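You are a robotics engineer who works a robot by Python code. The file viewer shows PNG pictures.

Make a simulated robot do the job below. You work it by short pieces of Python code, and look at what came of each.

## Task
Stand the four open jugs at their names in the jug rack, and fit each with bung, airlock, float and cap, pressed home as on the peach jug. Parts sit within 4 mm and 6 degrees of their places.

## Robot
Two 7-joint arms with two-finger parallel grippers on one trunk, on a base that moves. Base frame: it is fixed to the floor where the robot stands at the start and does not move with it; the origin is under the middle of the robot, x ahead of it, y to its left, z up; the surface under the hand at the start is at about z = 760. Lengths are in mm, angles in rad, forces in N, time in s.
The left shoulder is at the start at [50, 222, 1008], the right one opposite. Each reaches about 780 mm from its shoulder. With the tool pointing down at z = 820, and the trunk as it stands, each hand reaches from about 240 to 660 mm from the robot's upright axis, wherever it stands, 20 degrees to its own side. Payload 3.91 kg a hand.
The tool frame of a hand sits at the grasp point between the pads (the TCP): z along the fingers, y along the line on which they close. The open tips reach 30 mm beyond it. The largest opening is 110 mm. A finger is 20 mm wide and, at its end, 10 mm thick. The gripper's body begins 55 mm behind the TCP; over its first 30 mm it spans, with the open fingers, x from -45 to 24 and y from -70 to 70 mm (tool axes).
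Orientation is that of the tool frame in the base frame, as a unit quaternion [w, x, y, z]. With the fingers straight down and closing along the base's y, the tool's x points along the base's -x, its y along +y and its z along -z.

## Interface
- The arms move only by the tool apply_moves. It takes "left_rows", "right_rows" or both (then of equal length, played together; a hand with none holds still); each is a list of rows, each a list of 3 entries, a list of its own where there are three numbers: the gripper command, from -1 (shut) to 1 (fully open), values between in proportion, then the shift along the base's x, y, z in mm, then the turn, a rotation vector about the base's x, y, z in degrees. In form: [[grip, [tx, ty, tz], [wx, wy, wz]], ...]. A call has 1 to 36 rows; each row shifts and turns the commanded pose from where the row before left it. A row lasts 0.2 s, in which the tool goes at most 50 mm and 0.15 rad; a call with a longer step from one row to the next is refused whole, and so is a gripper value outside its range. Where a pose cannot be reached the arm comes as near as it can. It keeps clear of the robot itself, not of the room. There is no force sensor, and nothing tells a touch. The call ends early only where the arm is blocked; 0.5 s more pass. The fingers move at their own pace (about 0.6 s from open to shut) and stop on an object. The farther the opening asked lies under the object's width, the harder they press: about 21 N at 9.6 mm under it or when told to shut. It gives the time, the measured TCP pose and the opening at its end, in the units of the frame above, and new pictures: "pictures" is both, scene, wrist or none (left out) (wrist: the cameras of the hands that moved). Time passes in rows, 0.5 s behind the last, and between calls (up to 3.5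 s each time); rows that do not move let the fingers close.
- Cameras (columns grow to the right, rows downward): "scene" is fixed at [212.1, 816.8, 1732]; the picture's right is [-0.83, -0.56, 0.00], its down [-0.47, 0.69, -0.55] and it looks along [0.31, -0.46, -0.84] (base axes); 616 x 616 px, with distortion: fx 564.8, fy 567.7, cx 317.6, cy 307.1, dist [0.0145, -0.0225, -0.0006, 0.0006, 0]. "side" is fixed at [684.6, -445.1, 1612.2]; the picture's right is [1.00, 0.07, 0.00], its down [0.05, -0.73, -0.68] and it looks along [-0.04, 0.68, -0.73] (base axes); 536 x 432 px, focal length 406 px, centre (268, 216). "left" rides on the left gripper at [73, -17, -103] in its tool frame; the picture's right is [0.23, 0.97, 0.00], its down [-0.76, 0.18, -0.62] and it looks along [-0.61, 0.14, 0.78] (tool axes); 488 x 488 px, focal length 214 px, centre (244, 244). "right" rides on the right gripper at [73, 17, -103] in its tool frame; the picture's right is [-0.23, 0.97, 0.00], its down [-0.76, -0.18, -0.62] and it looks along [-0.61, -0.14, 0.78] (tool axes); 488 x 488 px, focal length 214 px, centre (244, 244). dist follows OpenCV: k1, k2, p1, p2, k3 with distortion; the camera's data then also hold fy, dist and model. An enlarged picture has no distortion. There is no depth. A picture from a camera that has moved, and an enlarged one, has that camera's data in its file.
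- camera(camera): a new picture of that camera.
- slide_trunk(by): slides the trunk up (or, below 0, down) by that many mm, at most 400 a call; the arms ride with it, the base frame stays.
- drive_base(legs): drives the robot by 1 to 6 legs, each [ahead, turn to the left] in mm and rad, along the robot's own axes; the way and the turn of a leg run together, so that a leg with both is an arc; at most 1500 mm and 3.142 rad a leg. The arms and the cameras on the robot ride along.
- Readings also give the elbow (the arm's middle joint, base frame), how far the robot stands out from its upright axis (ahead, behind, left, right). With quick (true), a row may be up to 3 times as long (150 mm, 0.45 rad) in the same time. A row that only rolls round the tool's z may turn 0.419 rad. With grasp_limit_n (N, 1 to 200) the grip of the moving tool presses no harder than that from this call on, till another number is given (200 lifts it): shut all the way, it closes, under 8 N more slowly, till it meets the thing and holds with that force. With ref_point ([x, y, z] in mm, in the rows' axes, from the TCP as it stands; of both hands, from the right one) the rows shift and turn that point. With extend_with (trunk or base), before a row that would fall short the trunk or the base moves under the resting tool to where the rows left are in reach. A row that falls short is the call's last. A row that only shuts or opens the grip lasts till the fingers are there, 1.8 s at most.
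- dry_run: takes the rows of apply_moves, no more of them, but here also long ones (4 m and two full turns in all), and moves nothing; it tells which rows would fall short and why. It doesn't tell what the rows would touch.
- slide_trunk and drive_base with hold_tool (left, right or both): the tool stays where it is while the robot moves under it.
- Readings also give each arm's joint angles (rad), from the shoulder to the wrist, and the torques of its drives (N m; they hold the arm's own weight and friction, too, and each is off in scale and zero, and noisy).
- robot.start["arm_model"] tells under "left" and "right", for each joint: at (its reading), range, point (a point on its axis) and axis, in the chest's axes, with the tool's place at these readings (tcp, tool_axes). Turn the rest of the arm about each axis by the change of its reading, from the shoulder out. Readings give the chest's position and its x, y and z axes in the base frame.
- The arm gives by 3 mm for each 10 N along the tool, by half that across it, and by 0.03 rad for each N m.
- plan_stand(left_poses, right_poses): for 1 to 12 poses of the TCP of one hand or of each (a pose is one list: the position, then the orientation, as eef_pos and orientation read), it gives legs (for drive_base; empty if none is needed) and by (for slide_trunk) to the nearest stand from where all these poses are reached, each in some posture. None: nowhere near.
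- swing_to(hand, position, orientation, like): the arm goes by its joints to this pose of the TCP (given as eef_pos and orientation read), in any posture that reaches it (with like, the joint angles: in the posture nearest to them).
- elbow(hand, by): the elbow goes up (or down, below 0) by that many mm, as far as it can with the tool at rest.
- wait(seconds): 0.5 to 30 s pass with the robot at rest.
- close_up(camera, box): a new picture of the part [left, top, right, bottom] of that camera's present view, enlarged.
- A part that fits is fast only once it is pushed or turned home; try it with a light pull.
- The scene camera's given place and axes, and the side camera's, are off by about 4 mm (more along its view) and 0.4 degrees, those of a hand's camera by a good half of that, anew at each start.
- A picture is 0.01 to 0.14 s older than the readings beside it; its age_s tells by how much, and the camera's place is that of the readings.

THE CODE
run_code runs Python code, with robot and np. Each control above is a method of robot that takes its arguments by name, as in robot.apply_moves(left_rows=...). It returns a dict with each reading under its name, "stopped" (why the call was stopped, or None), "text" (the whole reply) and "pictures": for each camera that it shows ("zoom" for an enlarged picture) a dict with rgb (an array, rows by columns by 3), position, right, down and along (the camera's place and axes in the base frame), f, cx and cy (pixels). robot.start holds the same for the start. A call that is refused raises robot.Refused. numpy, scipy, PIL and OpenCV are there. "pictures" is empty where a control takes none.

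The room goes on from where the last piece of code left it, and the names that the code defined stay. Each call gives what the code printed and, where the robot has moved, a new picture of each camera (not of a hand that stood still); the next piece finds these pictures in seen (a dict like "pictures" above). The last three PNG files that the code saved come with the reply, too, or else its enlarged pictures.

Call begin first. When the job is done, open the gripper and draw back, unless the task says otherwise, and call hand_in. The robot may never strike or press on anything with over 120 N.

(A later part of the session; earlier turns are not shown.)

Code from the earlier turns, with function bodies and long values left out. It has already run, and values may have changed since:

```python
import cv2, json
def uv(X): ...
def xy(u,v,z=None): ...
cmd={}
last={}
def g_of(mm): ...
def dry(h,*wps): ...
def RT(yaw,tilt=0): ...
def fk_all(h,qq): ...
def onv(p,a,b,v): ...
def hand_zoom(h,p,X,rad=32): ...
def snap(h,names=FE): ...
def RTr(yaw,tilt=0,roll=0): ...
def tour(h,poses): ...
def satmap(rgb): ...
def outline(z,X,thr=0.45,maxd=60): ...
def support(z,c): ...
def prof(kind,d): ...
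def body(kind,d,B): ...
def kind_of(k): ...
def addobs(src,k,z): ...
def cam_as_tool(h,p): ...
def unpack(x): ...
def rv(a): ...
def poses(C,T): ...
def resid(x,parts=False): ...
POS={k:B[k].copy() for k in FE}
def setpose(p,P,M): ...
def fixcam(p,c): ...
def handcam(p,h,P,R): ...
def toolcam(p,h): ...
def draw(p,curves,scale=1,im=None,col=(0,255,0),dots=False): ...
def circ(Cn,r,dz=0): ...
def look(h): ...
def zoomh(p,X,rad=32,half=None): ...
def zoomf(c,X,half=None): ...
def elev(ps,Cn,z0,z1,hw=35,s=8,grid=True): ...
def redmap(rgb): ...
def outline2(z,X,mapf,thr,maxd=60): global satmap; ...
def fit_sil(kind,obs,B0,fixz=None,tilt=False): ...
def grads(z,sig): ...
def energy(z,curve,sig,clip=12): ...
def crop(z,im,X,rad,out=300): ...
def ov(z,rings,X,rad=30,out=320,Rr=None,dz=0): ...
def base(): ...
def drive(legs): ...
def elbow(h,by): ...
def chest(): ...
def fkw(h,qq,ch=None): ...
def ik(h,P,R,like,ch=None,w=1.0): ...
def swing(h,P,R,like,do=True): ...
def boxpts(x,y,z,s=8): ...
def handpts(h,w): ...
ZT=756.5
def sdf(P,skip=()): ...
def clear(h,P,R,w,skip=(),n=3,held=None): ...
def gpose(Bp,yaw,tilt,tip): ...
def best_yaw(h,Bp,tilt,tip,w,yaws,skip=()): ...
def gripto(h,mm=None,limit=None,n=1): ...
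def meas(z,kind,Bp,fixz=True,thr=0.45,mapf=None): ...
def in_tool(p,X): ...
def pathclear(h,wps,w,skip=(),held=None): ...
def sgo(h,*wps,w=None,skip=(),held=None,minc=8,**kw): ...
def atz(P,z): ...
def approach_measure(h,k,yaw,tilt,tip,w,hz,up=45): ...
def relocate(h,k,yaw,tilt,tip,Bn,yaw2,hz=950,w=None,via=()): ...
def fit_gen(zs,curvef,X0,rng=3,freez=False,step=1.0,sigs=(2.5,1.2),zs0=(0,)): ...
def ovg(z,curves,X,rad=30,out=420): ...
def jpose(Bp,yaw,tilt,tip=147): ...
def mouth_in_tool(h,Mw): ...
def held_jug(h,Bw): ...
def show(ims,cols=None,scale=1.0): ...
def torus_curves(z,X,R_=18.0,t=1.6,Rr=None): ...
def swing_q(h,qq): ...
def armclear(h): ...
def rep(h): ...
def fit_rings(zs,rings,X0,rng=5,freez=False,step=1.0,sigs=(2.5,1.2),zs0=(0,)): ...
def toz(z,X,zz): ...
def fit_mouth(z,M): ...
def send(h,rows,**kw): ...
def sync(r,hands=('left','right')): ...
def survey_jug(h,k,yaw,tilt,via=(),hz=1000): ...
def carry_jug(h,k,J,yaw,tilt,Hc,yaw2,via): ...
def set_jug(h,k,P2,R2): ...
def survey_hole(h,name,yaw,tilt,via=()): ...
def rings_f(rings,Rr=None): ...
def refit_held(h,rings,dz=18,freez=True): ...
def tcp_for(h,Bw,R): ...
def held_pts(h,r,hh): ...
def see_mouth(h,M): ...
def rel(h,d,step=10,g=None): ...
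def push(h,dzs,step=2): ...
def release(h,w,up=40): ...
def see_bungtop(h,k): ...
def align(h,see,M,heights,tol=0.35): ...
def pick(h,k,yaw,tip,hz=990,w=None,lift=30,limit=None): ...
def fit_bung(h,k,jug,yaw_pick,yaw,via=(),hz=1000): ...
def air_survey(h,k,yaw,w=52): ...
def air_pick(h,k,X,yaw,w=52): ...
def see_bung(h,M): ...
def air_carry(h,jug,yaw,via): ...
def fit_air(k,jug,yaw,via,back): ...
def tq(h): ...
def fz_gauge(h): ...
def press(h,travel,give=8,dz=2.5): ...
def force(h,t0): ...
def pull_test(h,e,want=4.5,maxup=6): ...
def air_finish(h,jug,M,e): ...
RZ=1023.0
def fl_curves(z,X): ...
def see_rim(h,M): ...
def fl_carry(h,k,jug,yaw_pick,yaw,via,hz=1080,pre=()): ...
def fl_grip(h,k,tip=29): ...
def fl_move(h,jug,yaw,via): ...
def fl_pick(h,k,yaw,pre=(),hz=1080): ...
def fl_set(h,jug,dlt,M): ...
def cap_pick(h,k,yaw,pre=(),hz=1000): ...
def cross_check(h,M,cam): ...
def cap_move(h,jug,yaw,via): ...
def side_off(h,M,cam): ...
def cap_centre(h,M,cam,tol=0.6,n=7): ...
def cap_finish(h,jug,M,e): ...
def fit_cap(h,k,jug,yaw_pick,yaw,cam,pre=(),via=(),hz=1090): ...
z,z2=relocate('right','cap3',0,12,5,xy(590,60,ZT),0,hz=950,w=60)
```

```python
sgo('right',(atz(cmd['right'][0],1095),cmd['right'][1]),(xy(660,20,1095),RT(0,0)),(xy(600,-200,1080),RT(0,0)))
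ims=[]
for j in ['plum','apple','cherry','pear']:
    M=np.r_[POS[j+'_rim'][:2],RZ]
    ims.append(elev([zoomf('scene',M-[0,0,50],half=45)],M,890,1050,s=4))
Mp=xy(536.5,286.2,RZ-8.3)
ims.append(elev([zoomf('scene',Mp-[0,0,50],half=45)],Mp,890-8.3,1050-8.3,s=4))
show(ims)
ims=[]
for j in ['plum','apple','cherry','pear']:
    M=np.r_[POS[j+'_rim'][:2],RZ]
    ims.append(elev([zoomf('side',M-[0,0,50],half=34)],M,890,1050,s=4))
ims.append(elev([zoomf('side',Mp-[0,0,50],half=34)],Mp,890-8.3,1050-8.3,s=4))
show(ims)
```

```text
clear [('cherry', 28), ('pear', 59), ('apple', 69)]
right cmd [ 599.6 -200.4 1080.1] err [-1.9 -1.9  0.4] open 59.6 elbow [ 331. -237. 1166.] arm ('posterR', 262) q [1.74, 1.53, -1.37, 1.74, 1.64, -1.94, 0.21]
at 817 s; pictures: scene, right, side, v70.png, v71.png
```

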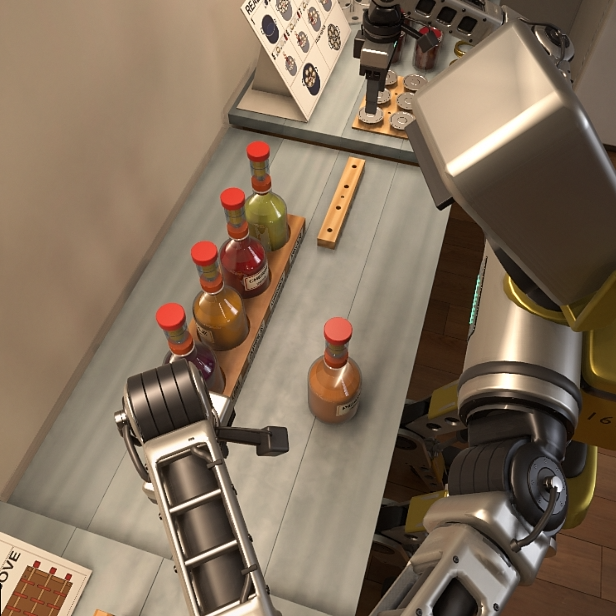

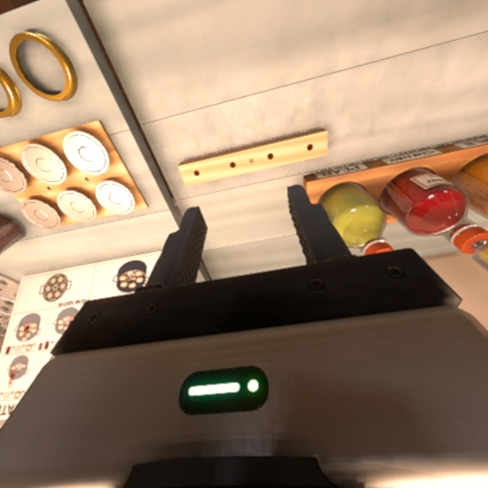

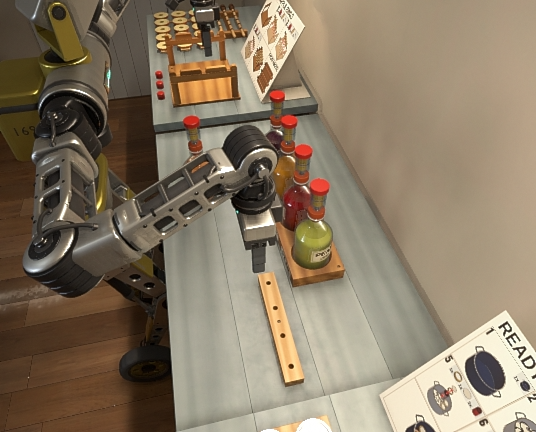

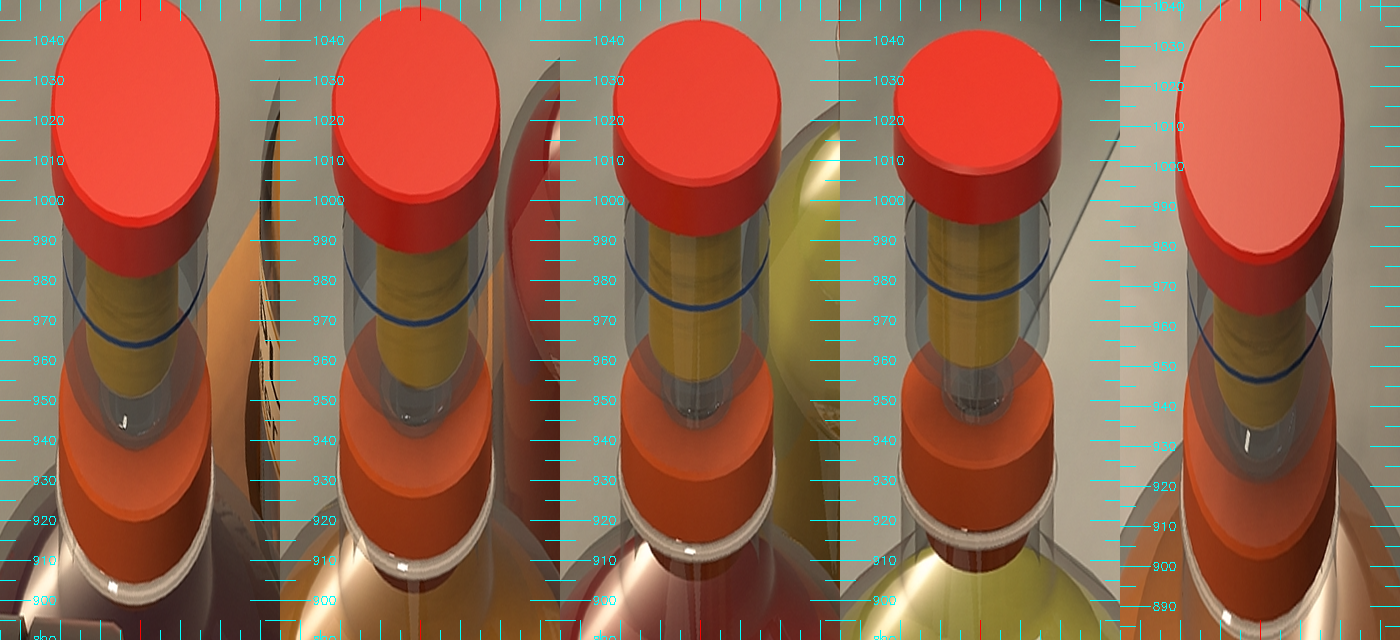

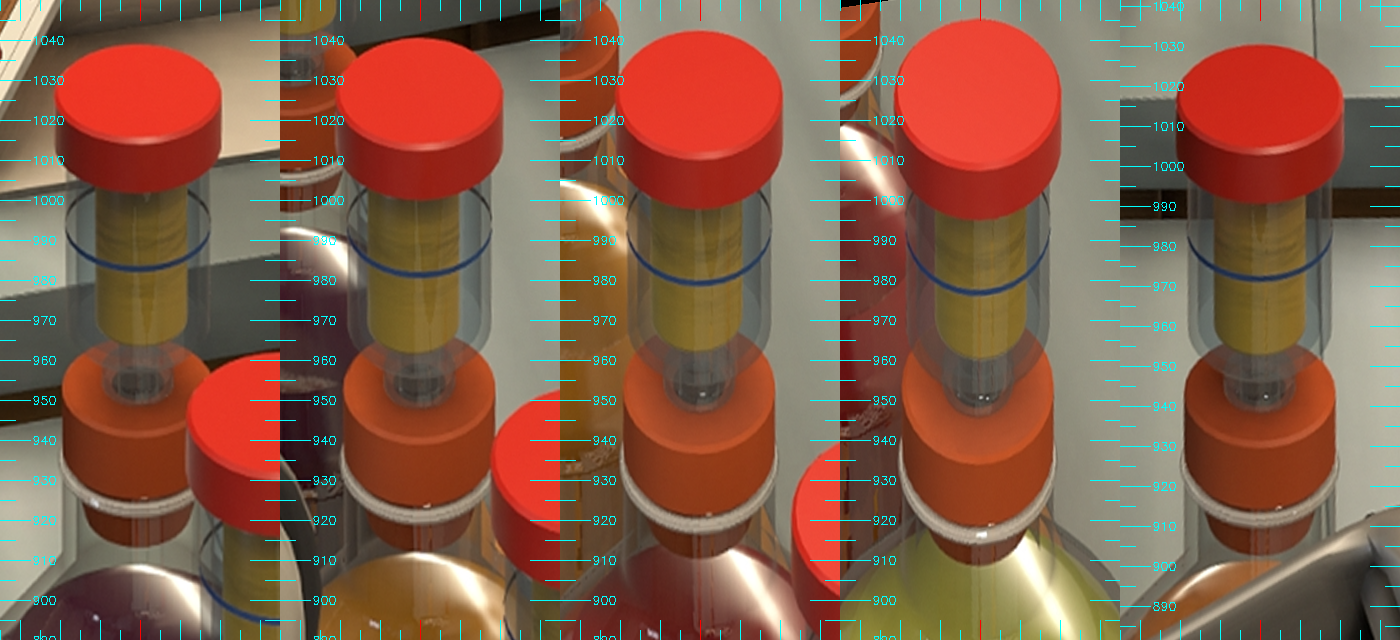

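```python
# rack front face unwrapped from the scene camera
sgo('left',(xy(560,560,1100),RT(0,0)))
a=zoomf('scene',xy(750,150,790),half=110)
b=robot.camera(camera='scene')['pictures']['scene']
d=robot.camera(camera='side')['pictures']['side']
show([a['rgb']])
show([robot.start['pictures']['scene']['rgb'],b['rgb']])
show([robot.start['pictures']['side']['rgb'],d['rgb']])
```

```text
clear [('posterL', 141), ('plum', 214), ('peach', 214)]
left cmd [ 559.9  560.1 1099.9] err [-0.7  0.3 -0.4] open 59.9 elbow [ 392.  782. 1213.] arm ('posterL', 250) q [2.19, 1.29, -1.72, 2.25, 1.98, -1.81, 1.0]
at 818 s; pictures: scene, left, side, v72.png, v73.png, v74.png
```

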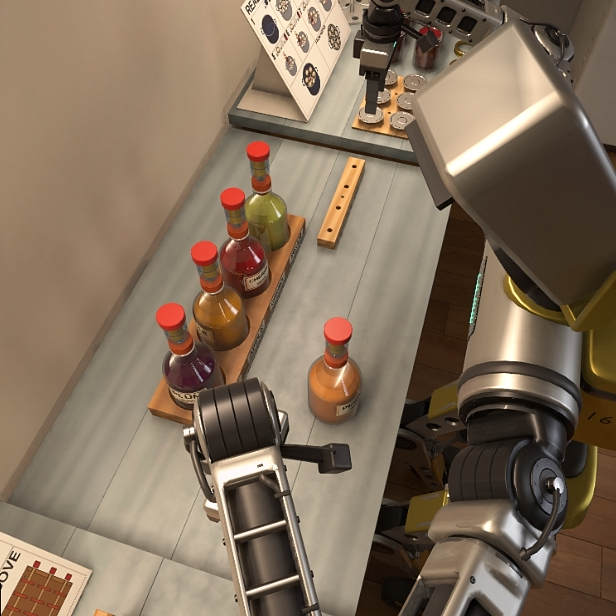

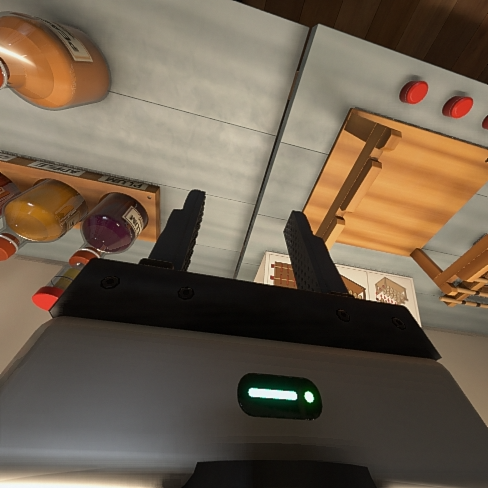

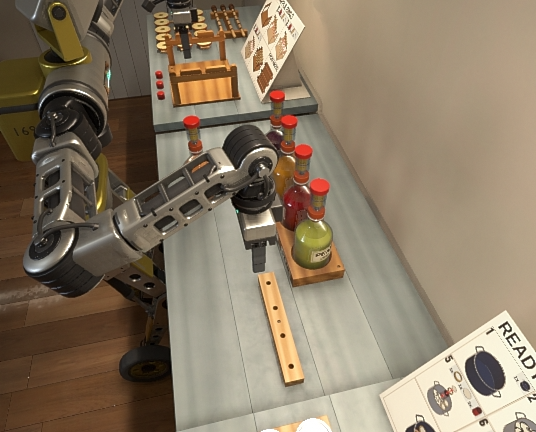

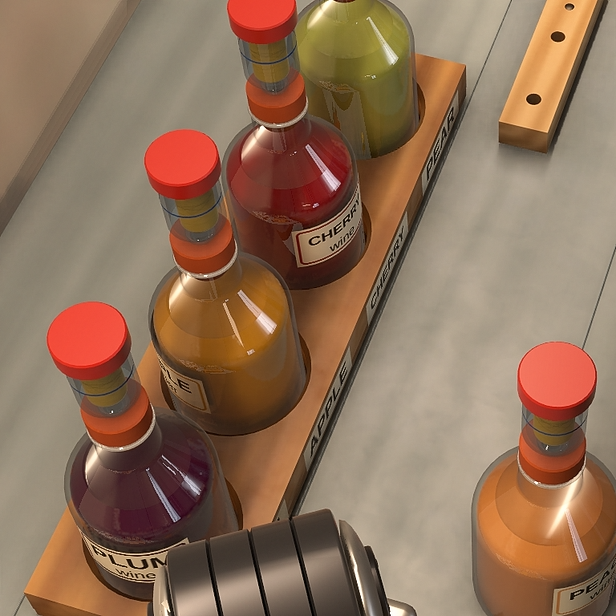

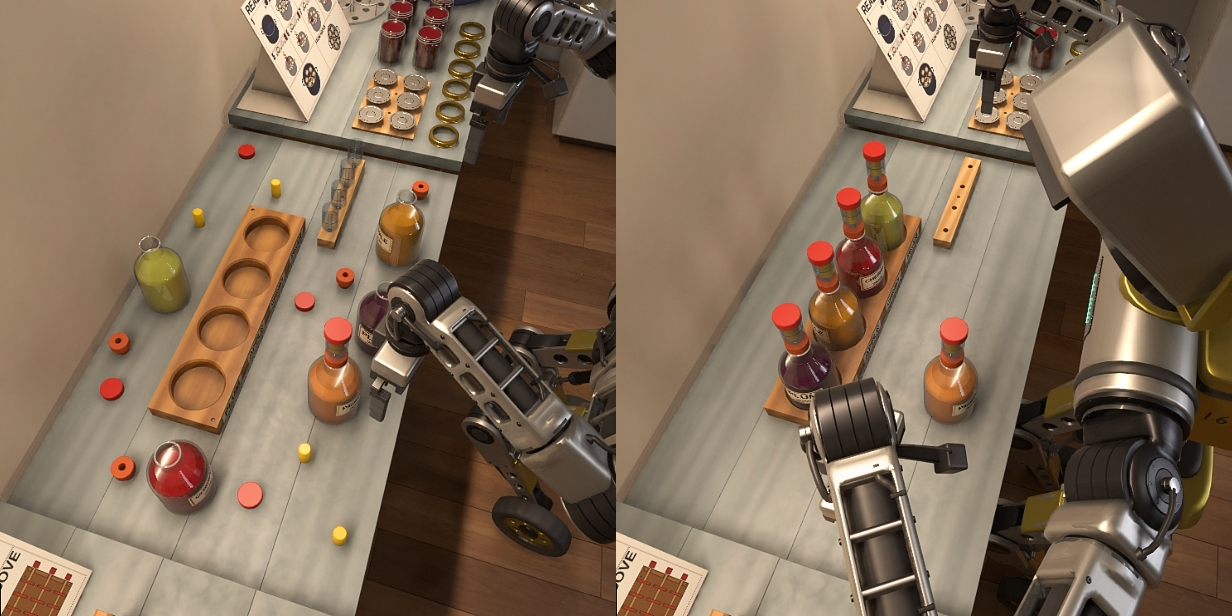

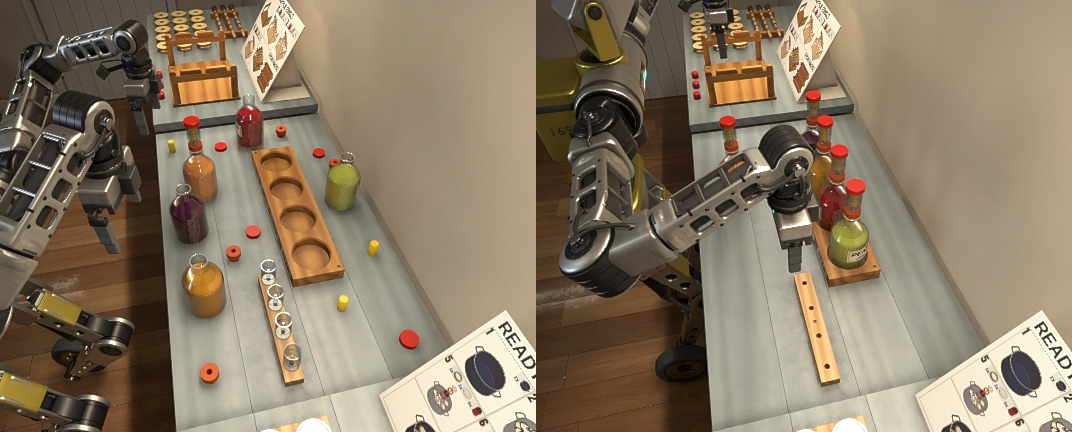

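```python
for j in ['plum','apple','cherry','pear']:
    print(j,'hole',uv(POS[j+'hole']),'rim',uv(POS[j+'_rim']),'d',np.round(np.linalg.norm((POS[j+'hole']-POS[j+'_rim'])[:2]),1))
gripto('left',110);gripto('right',110)
ims=[]
for j in ['plum','apple','cherry','pear']:
    ims.append(zoomf('scene',atz(POS[j+'hole'],800),half=48)['rgb'])
show([cv2.resize(np.asarray(i,np.uint8),(490,490)) for i in ims])
show([zoomf('side',atz(POS['pearhole'],800),half=45)['rgb']])
print(last['left_opening'],last['right_opening'],uv(last['left_eef_pos']),uv(last['right_eef_pos']))
```

```text
plum hole [779.82 341.09 792.89] rim [ 779.49  340.24 1023.06] d 0.9
apple hole [779.02 215.77 792.87] rim [ 778.56  214.86 1022.7 ] d 1.0
cherry hole [778.07  90.44 792.87] rim [ 778.7    89.77 1022.27] d 0.9
pear hole [777.24 -34.8  792.89] rim [ 777.47  -34.84 1022.57] d 0.2
109.9 109.6 [ 559.31  560.41 1099.7 ] [ 599.61 -199.95 1080.4 ]
at 819 s; pictures: scene, right, left, side, v75.png, v76.png
```

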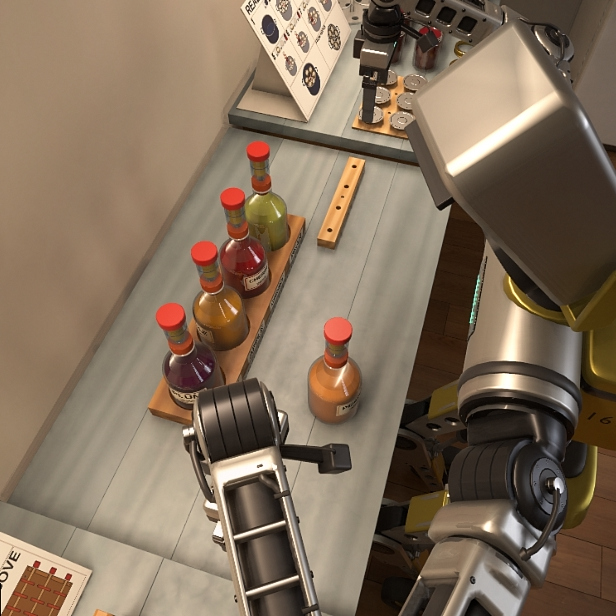

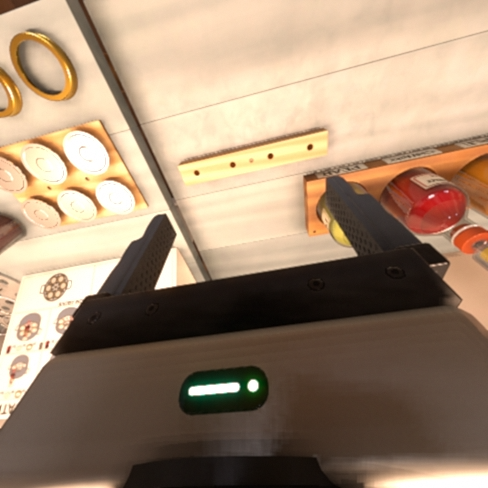

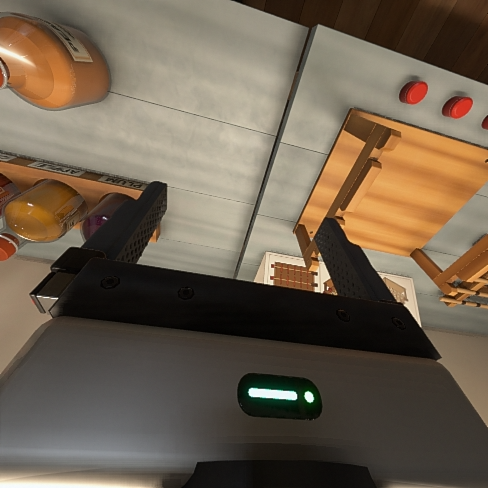

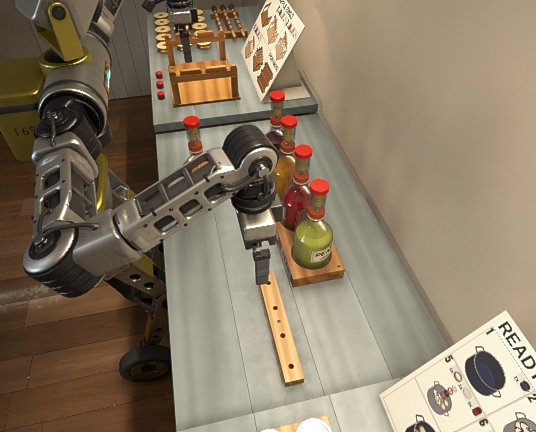

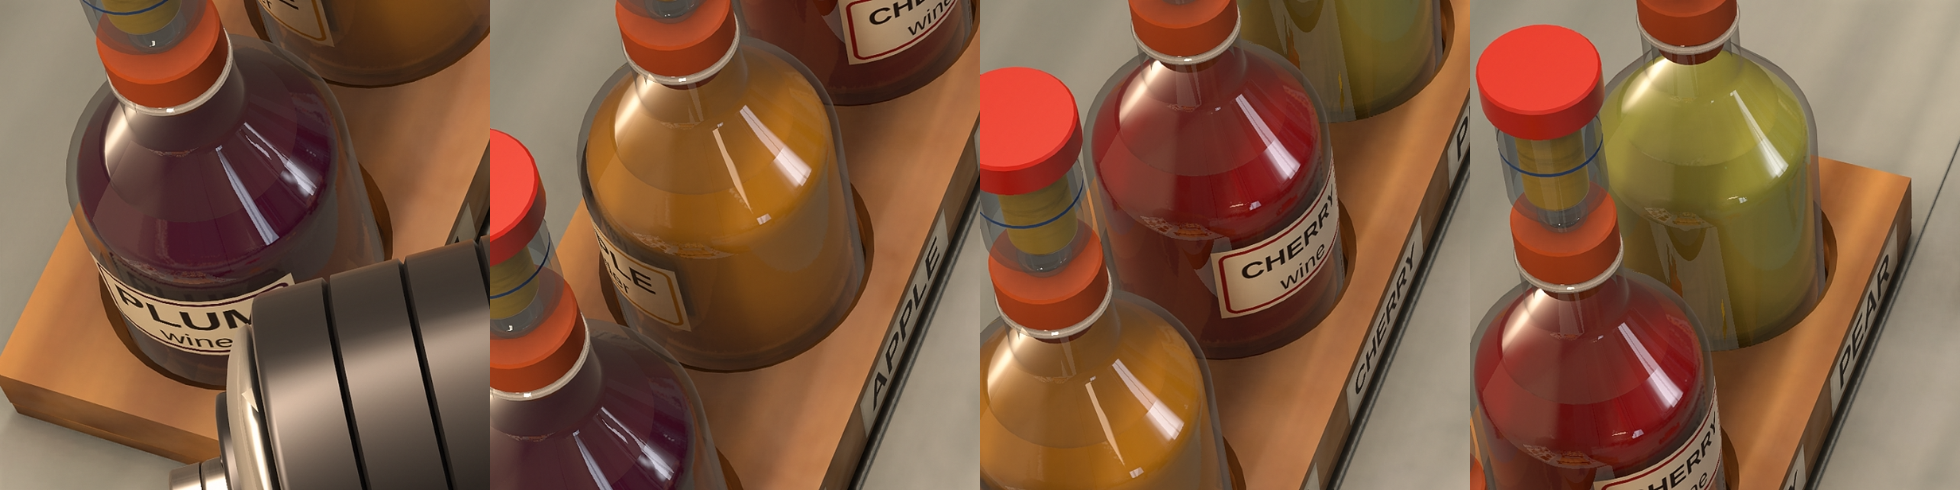

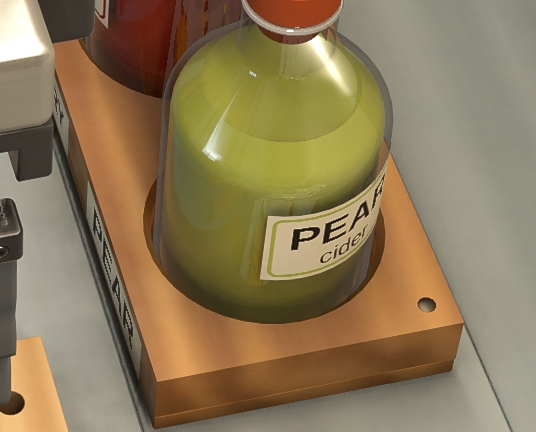

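Request:
hand_in()

```text
Handed in.
```

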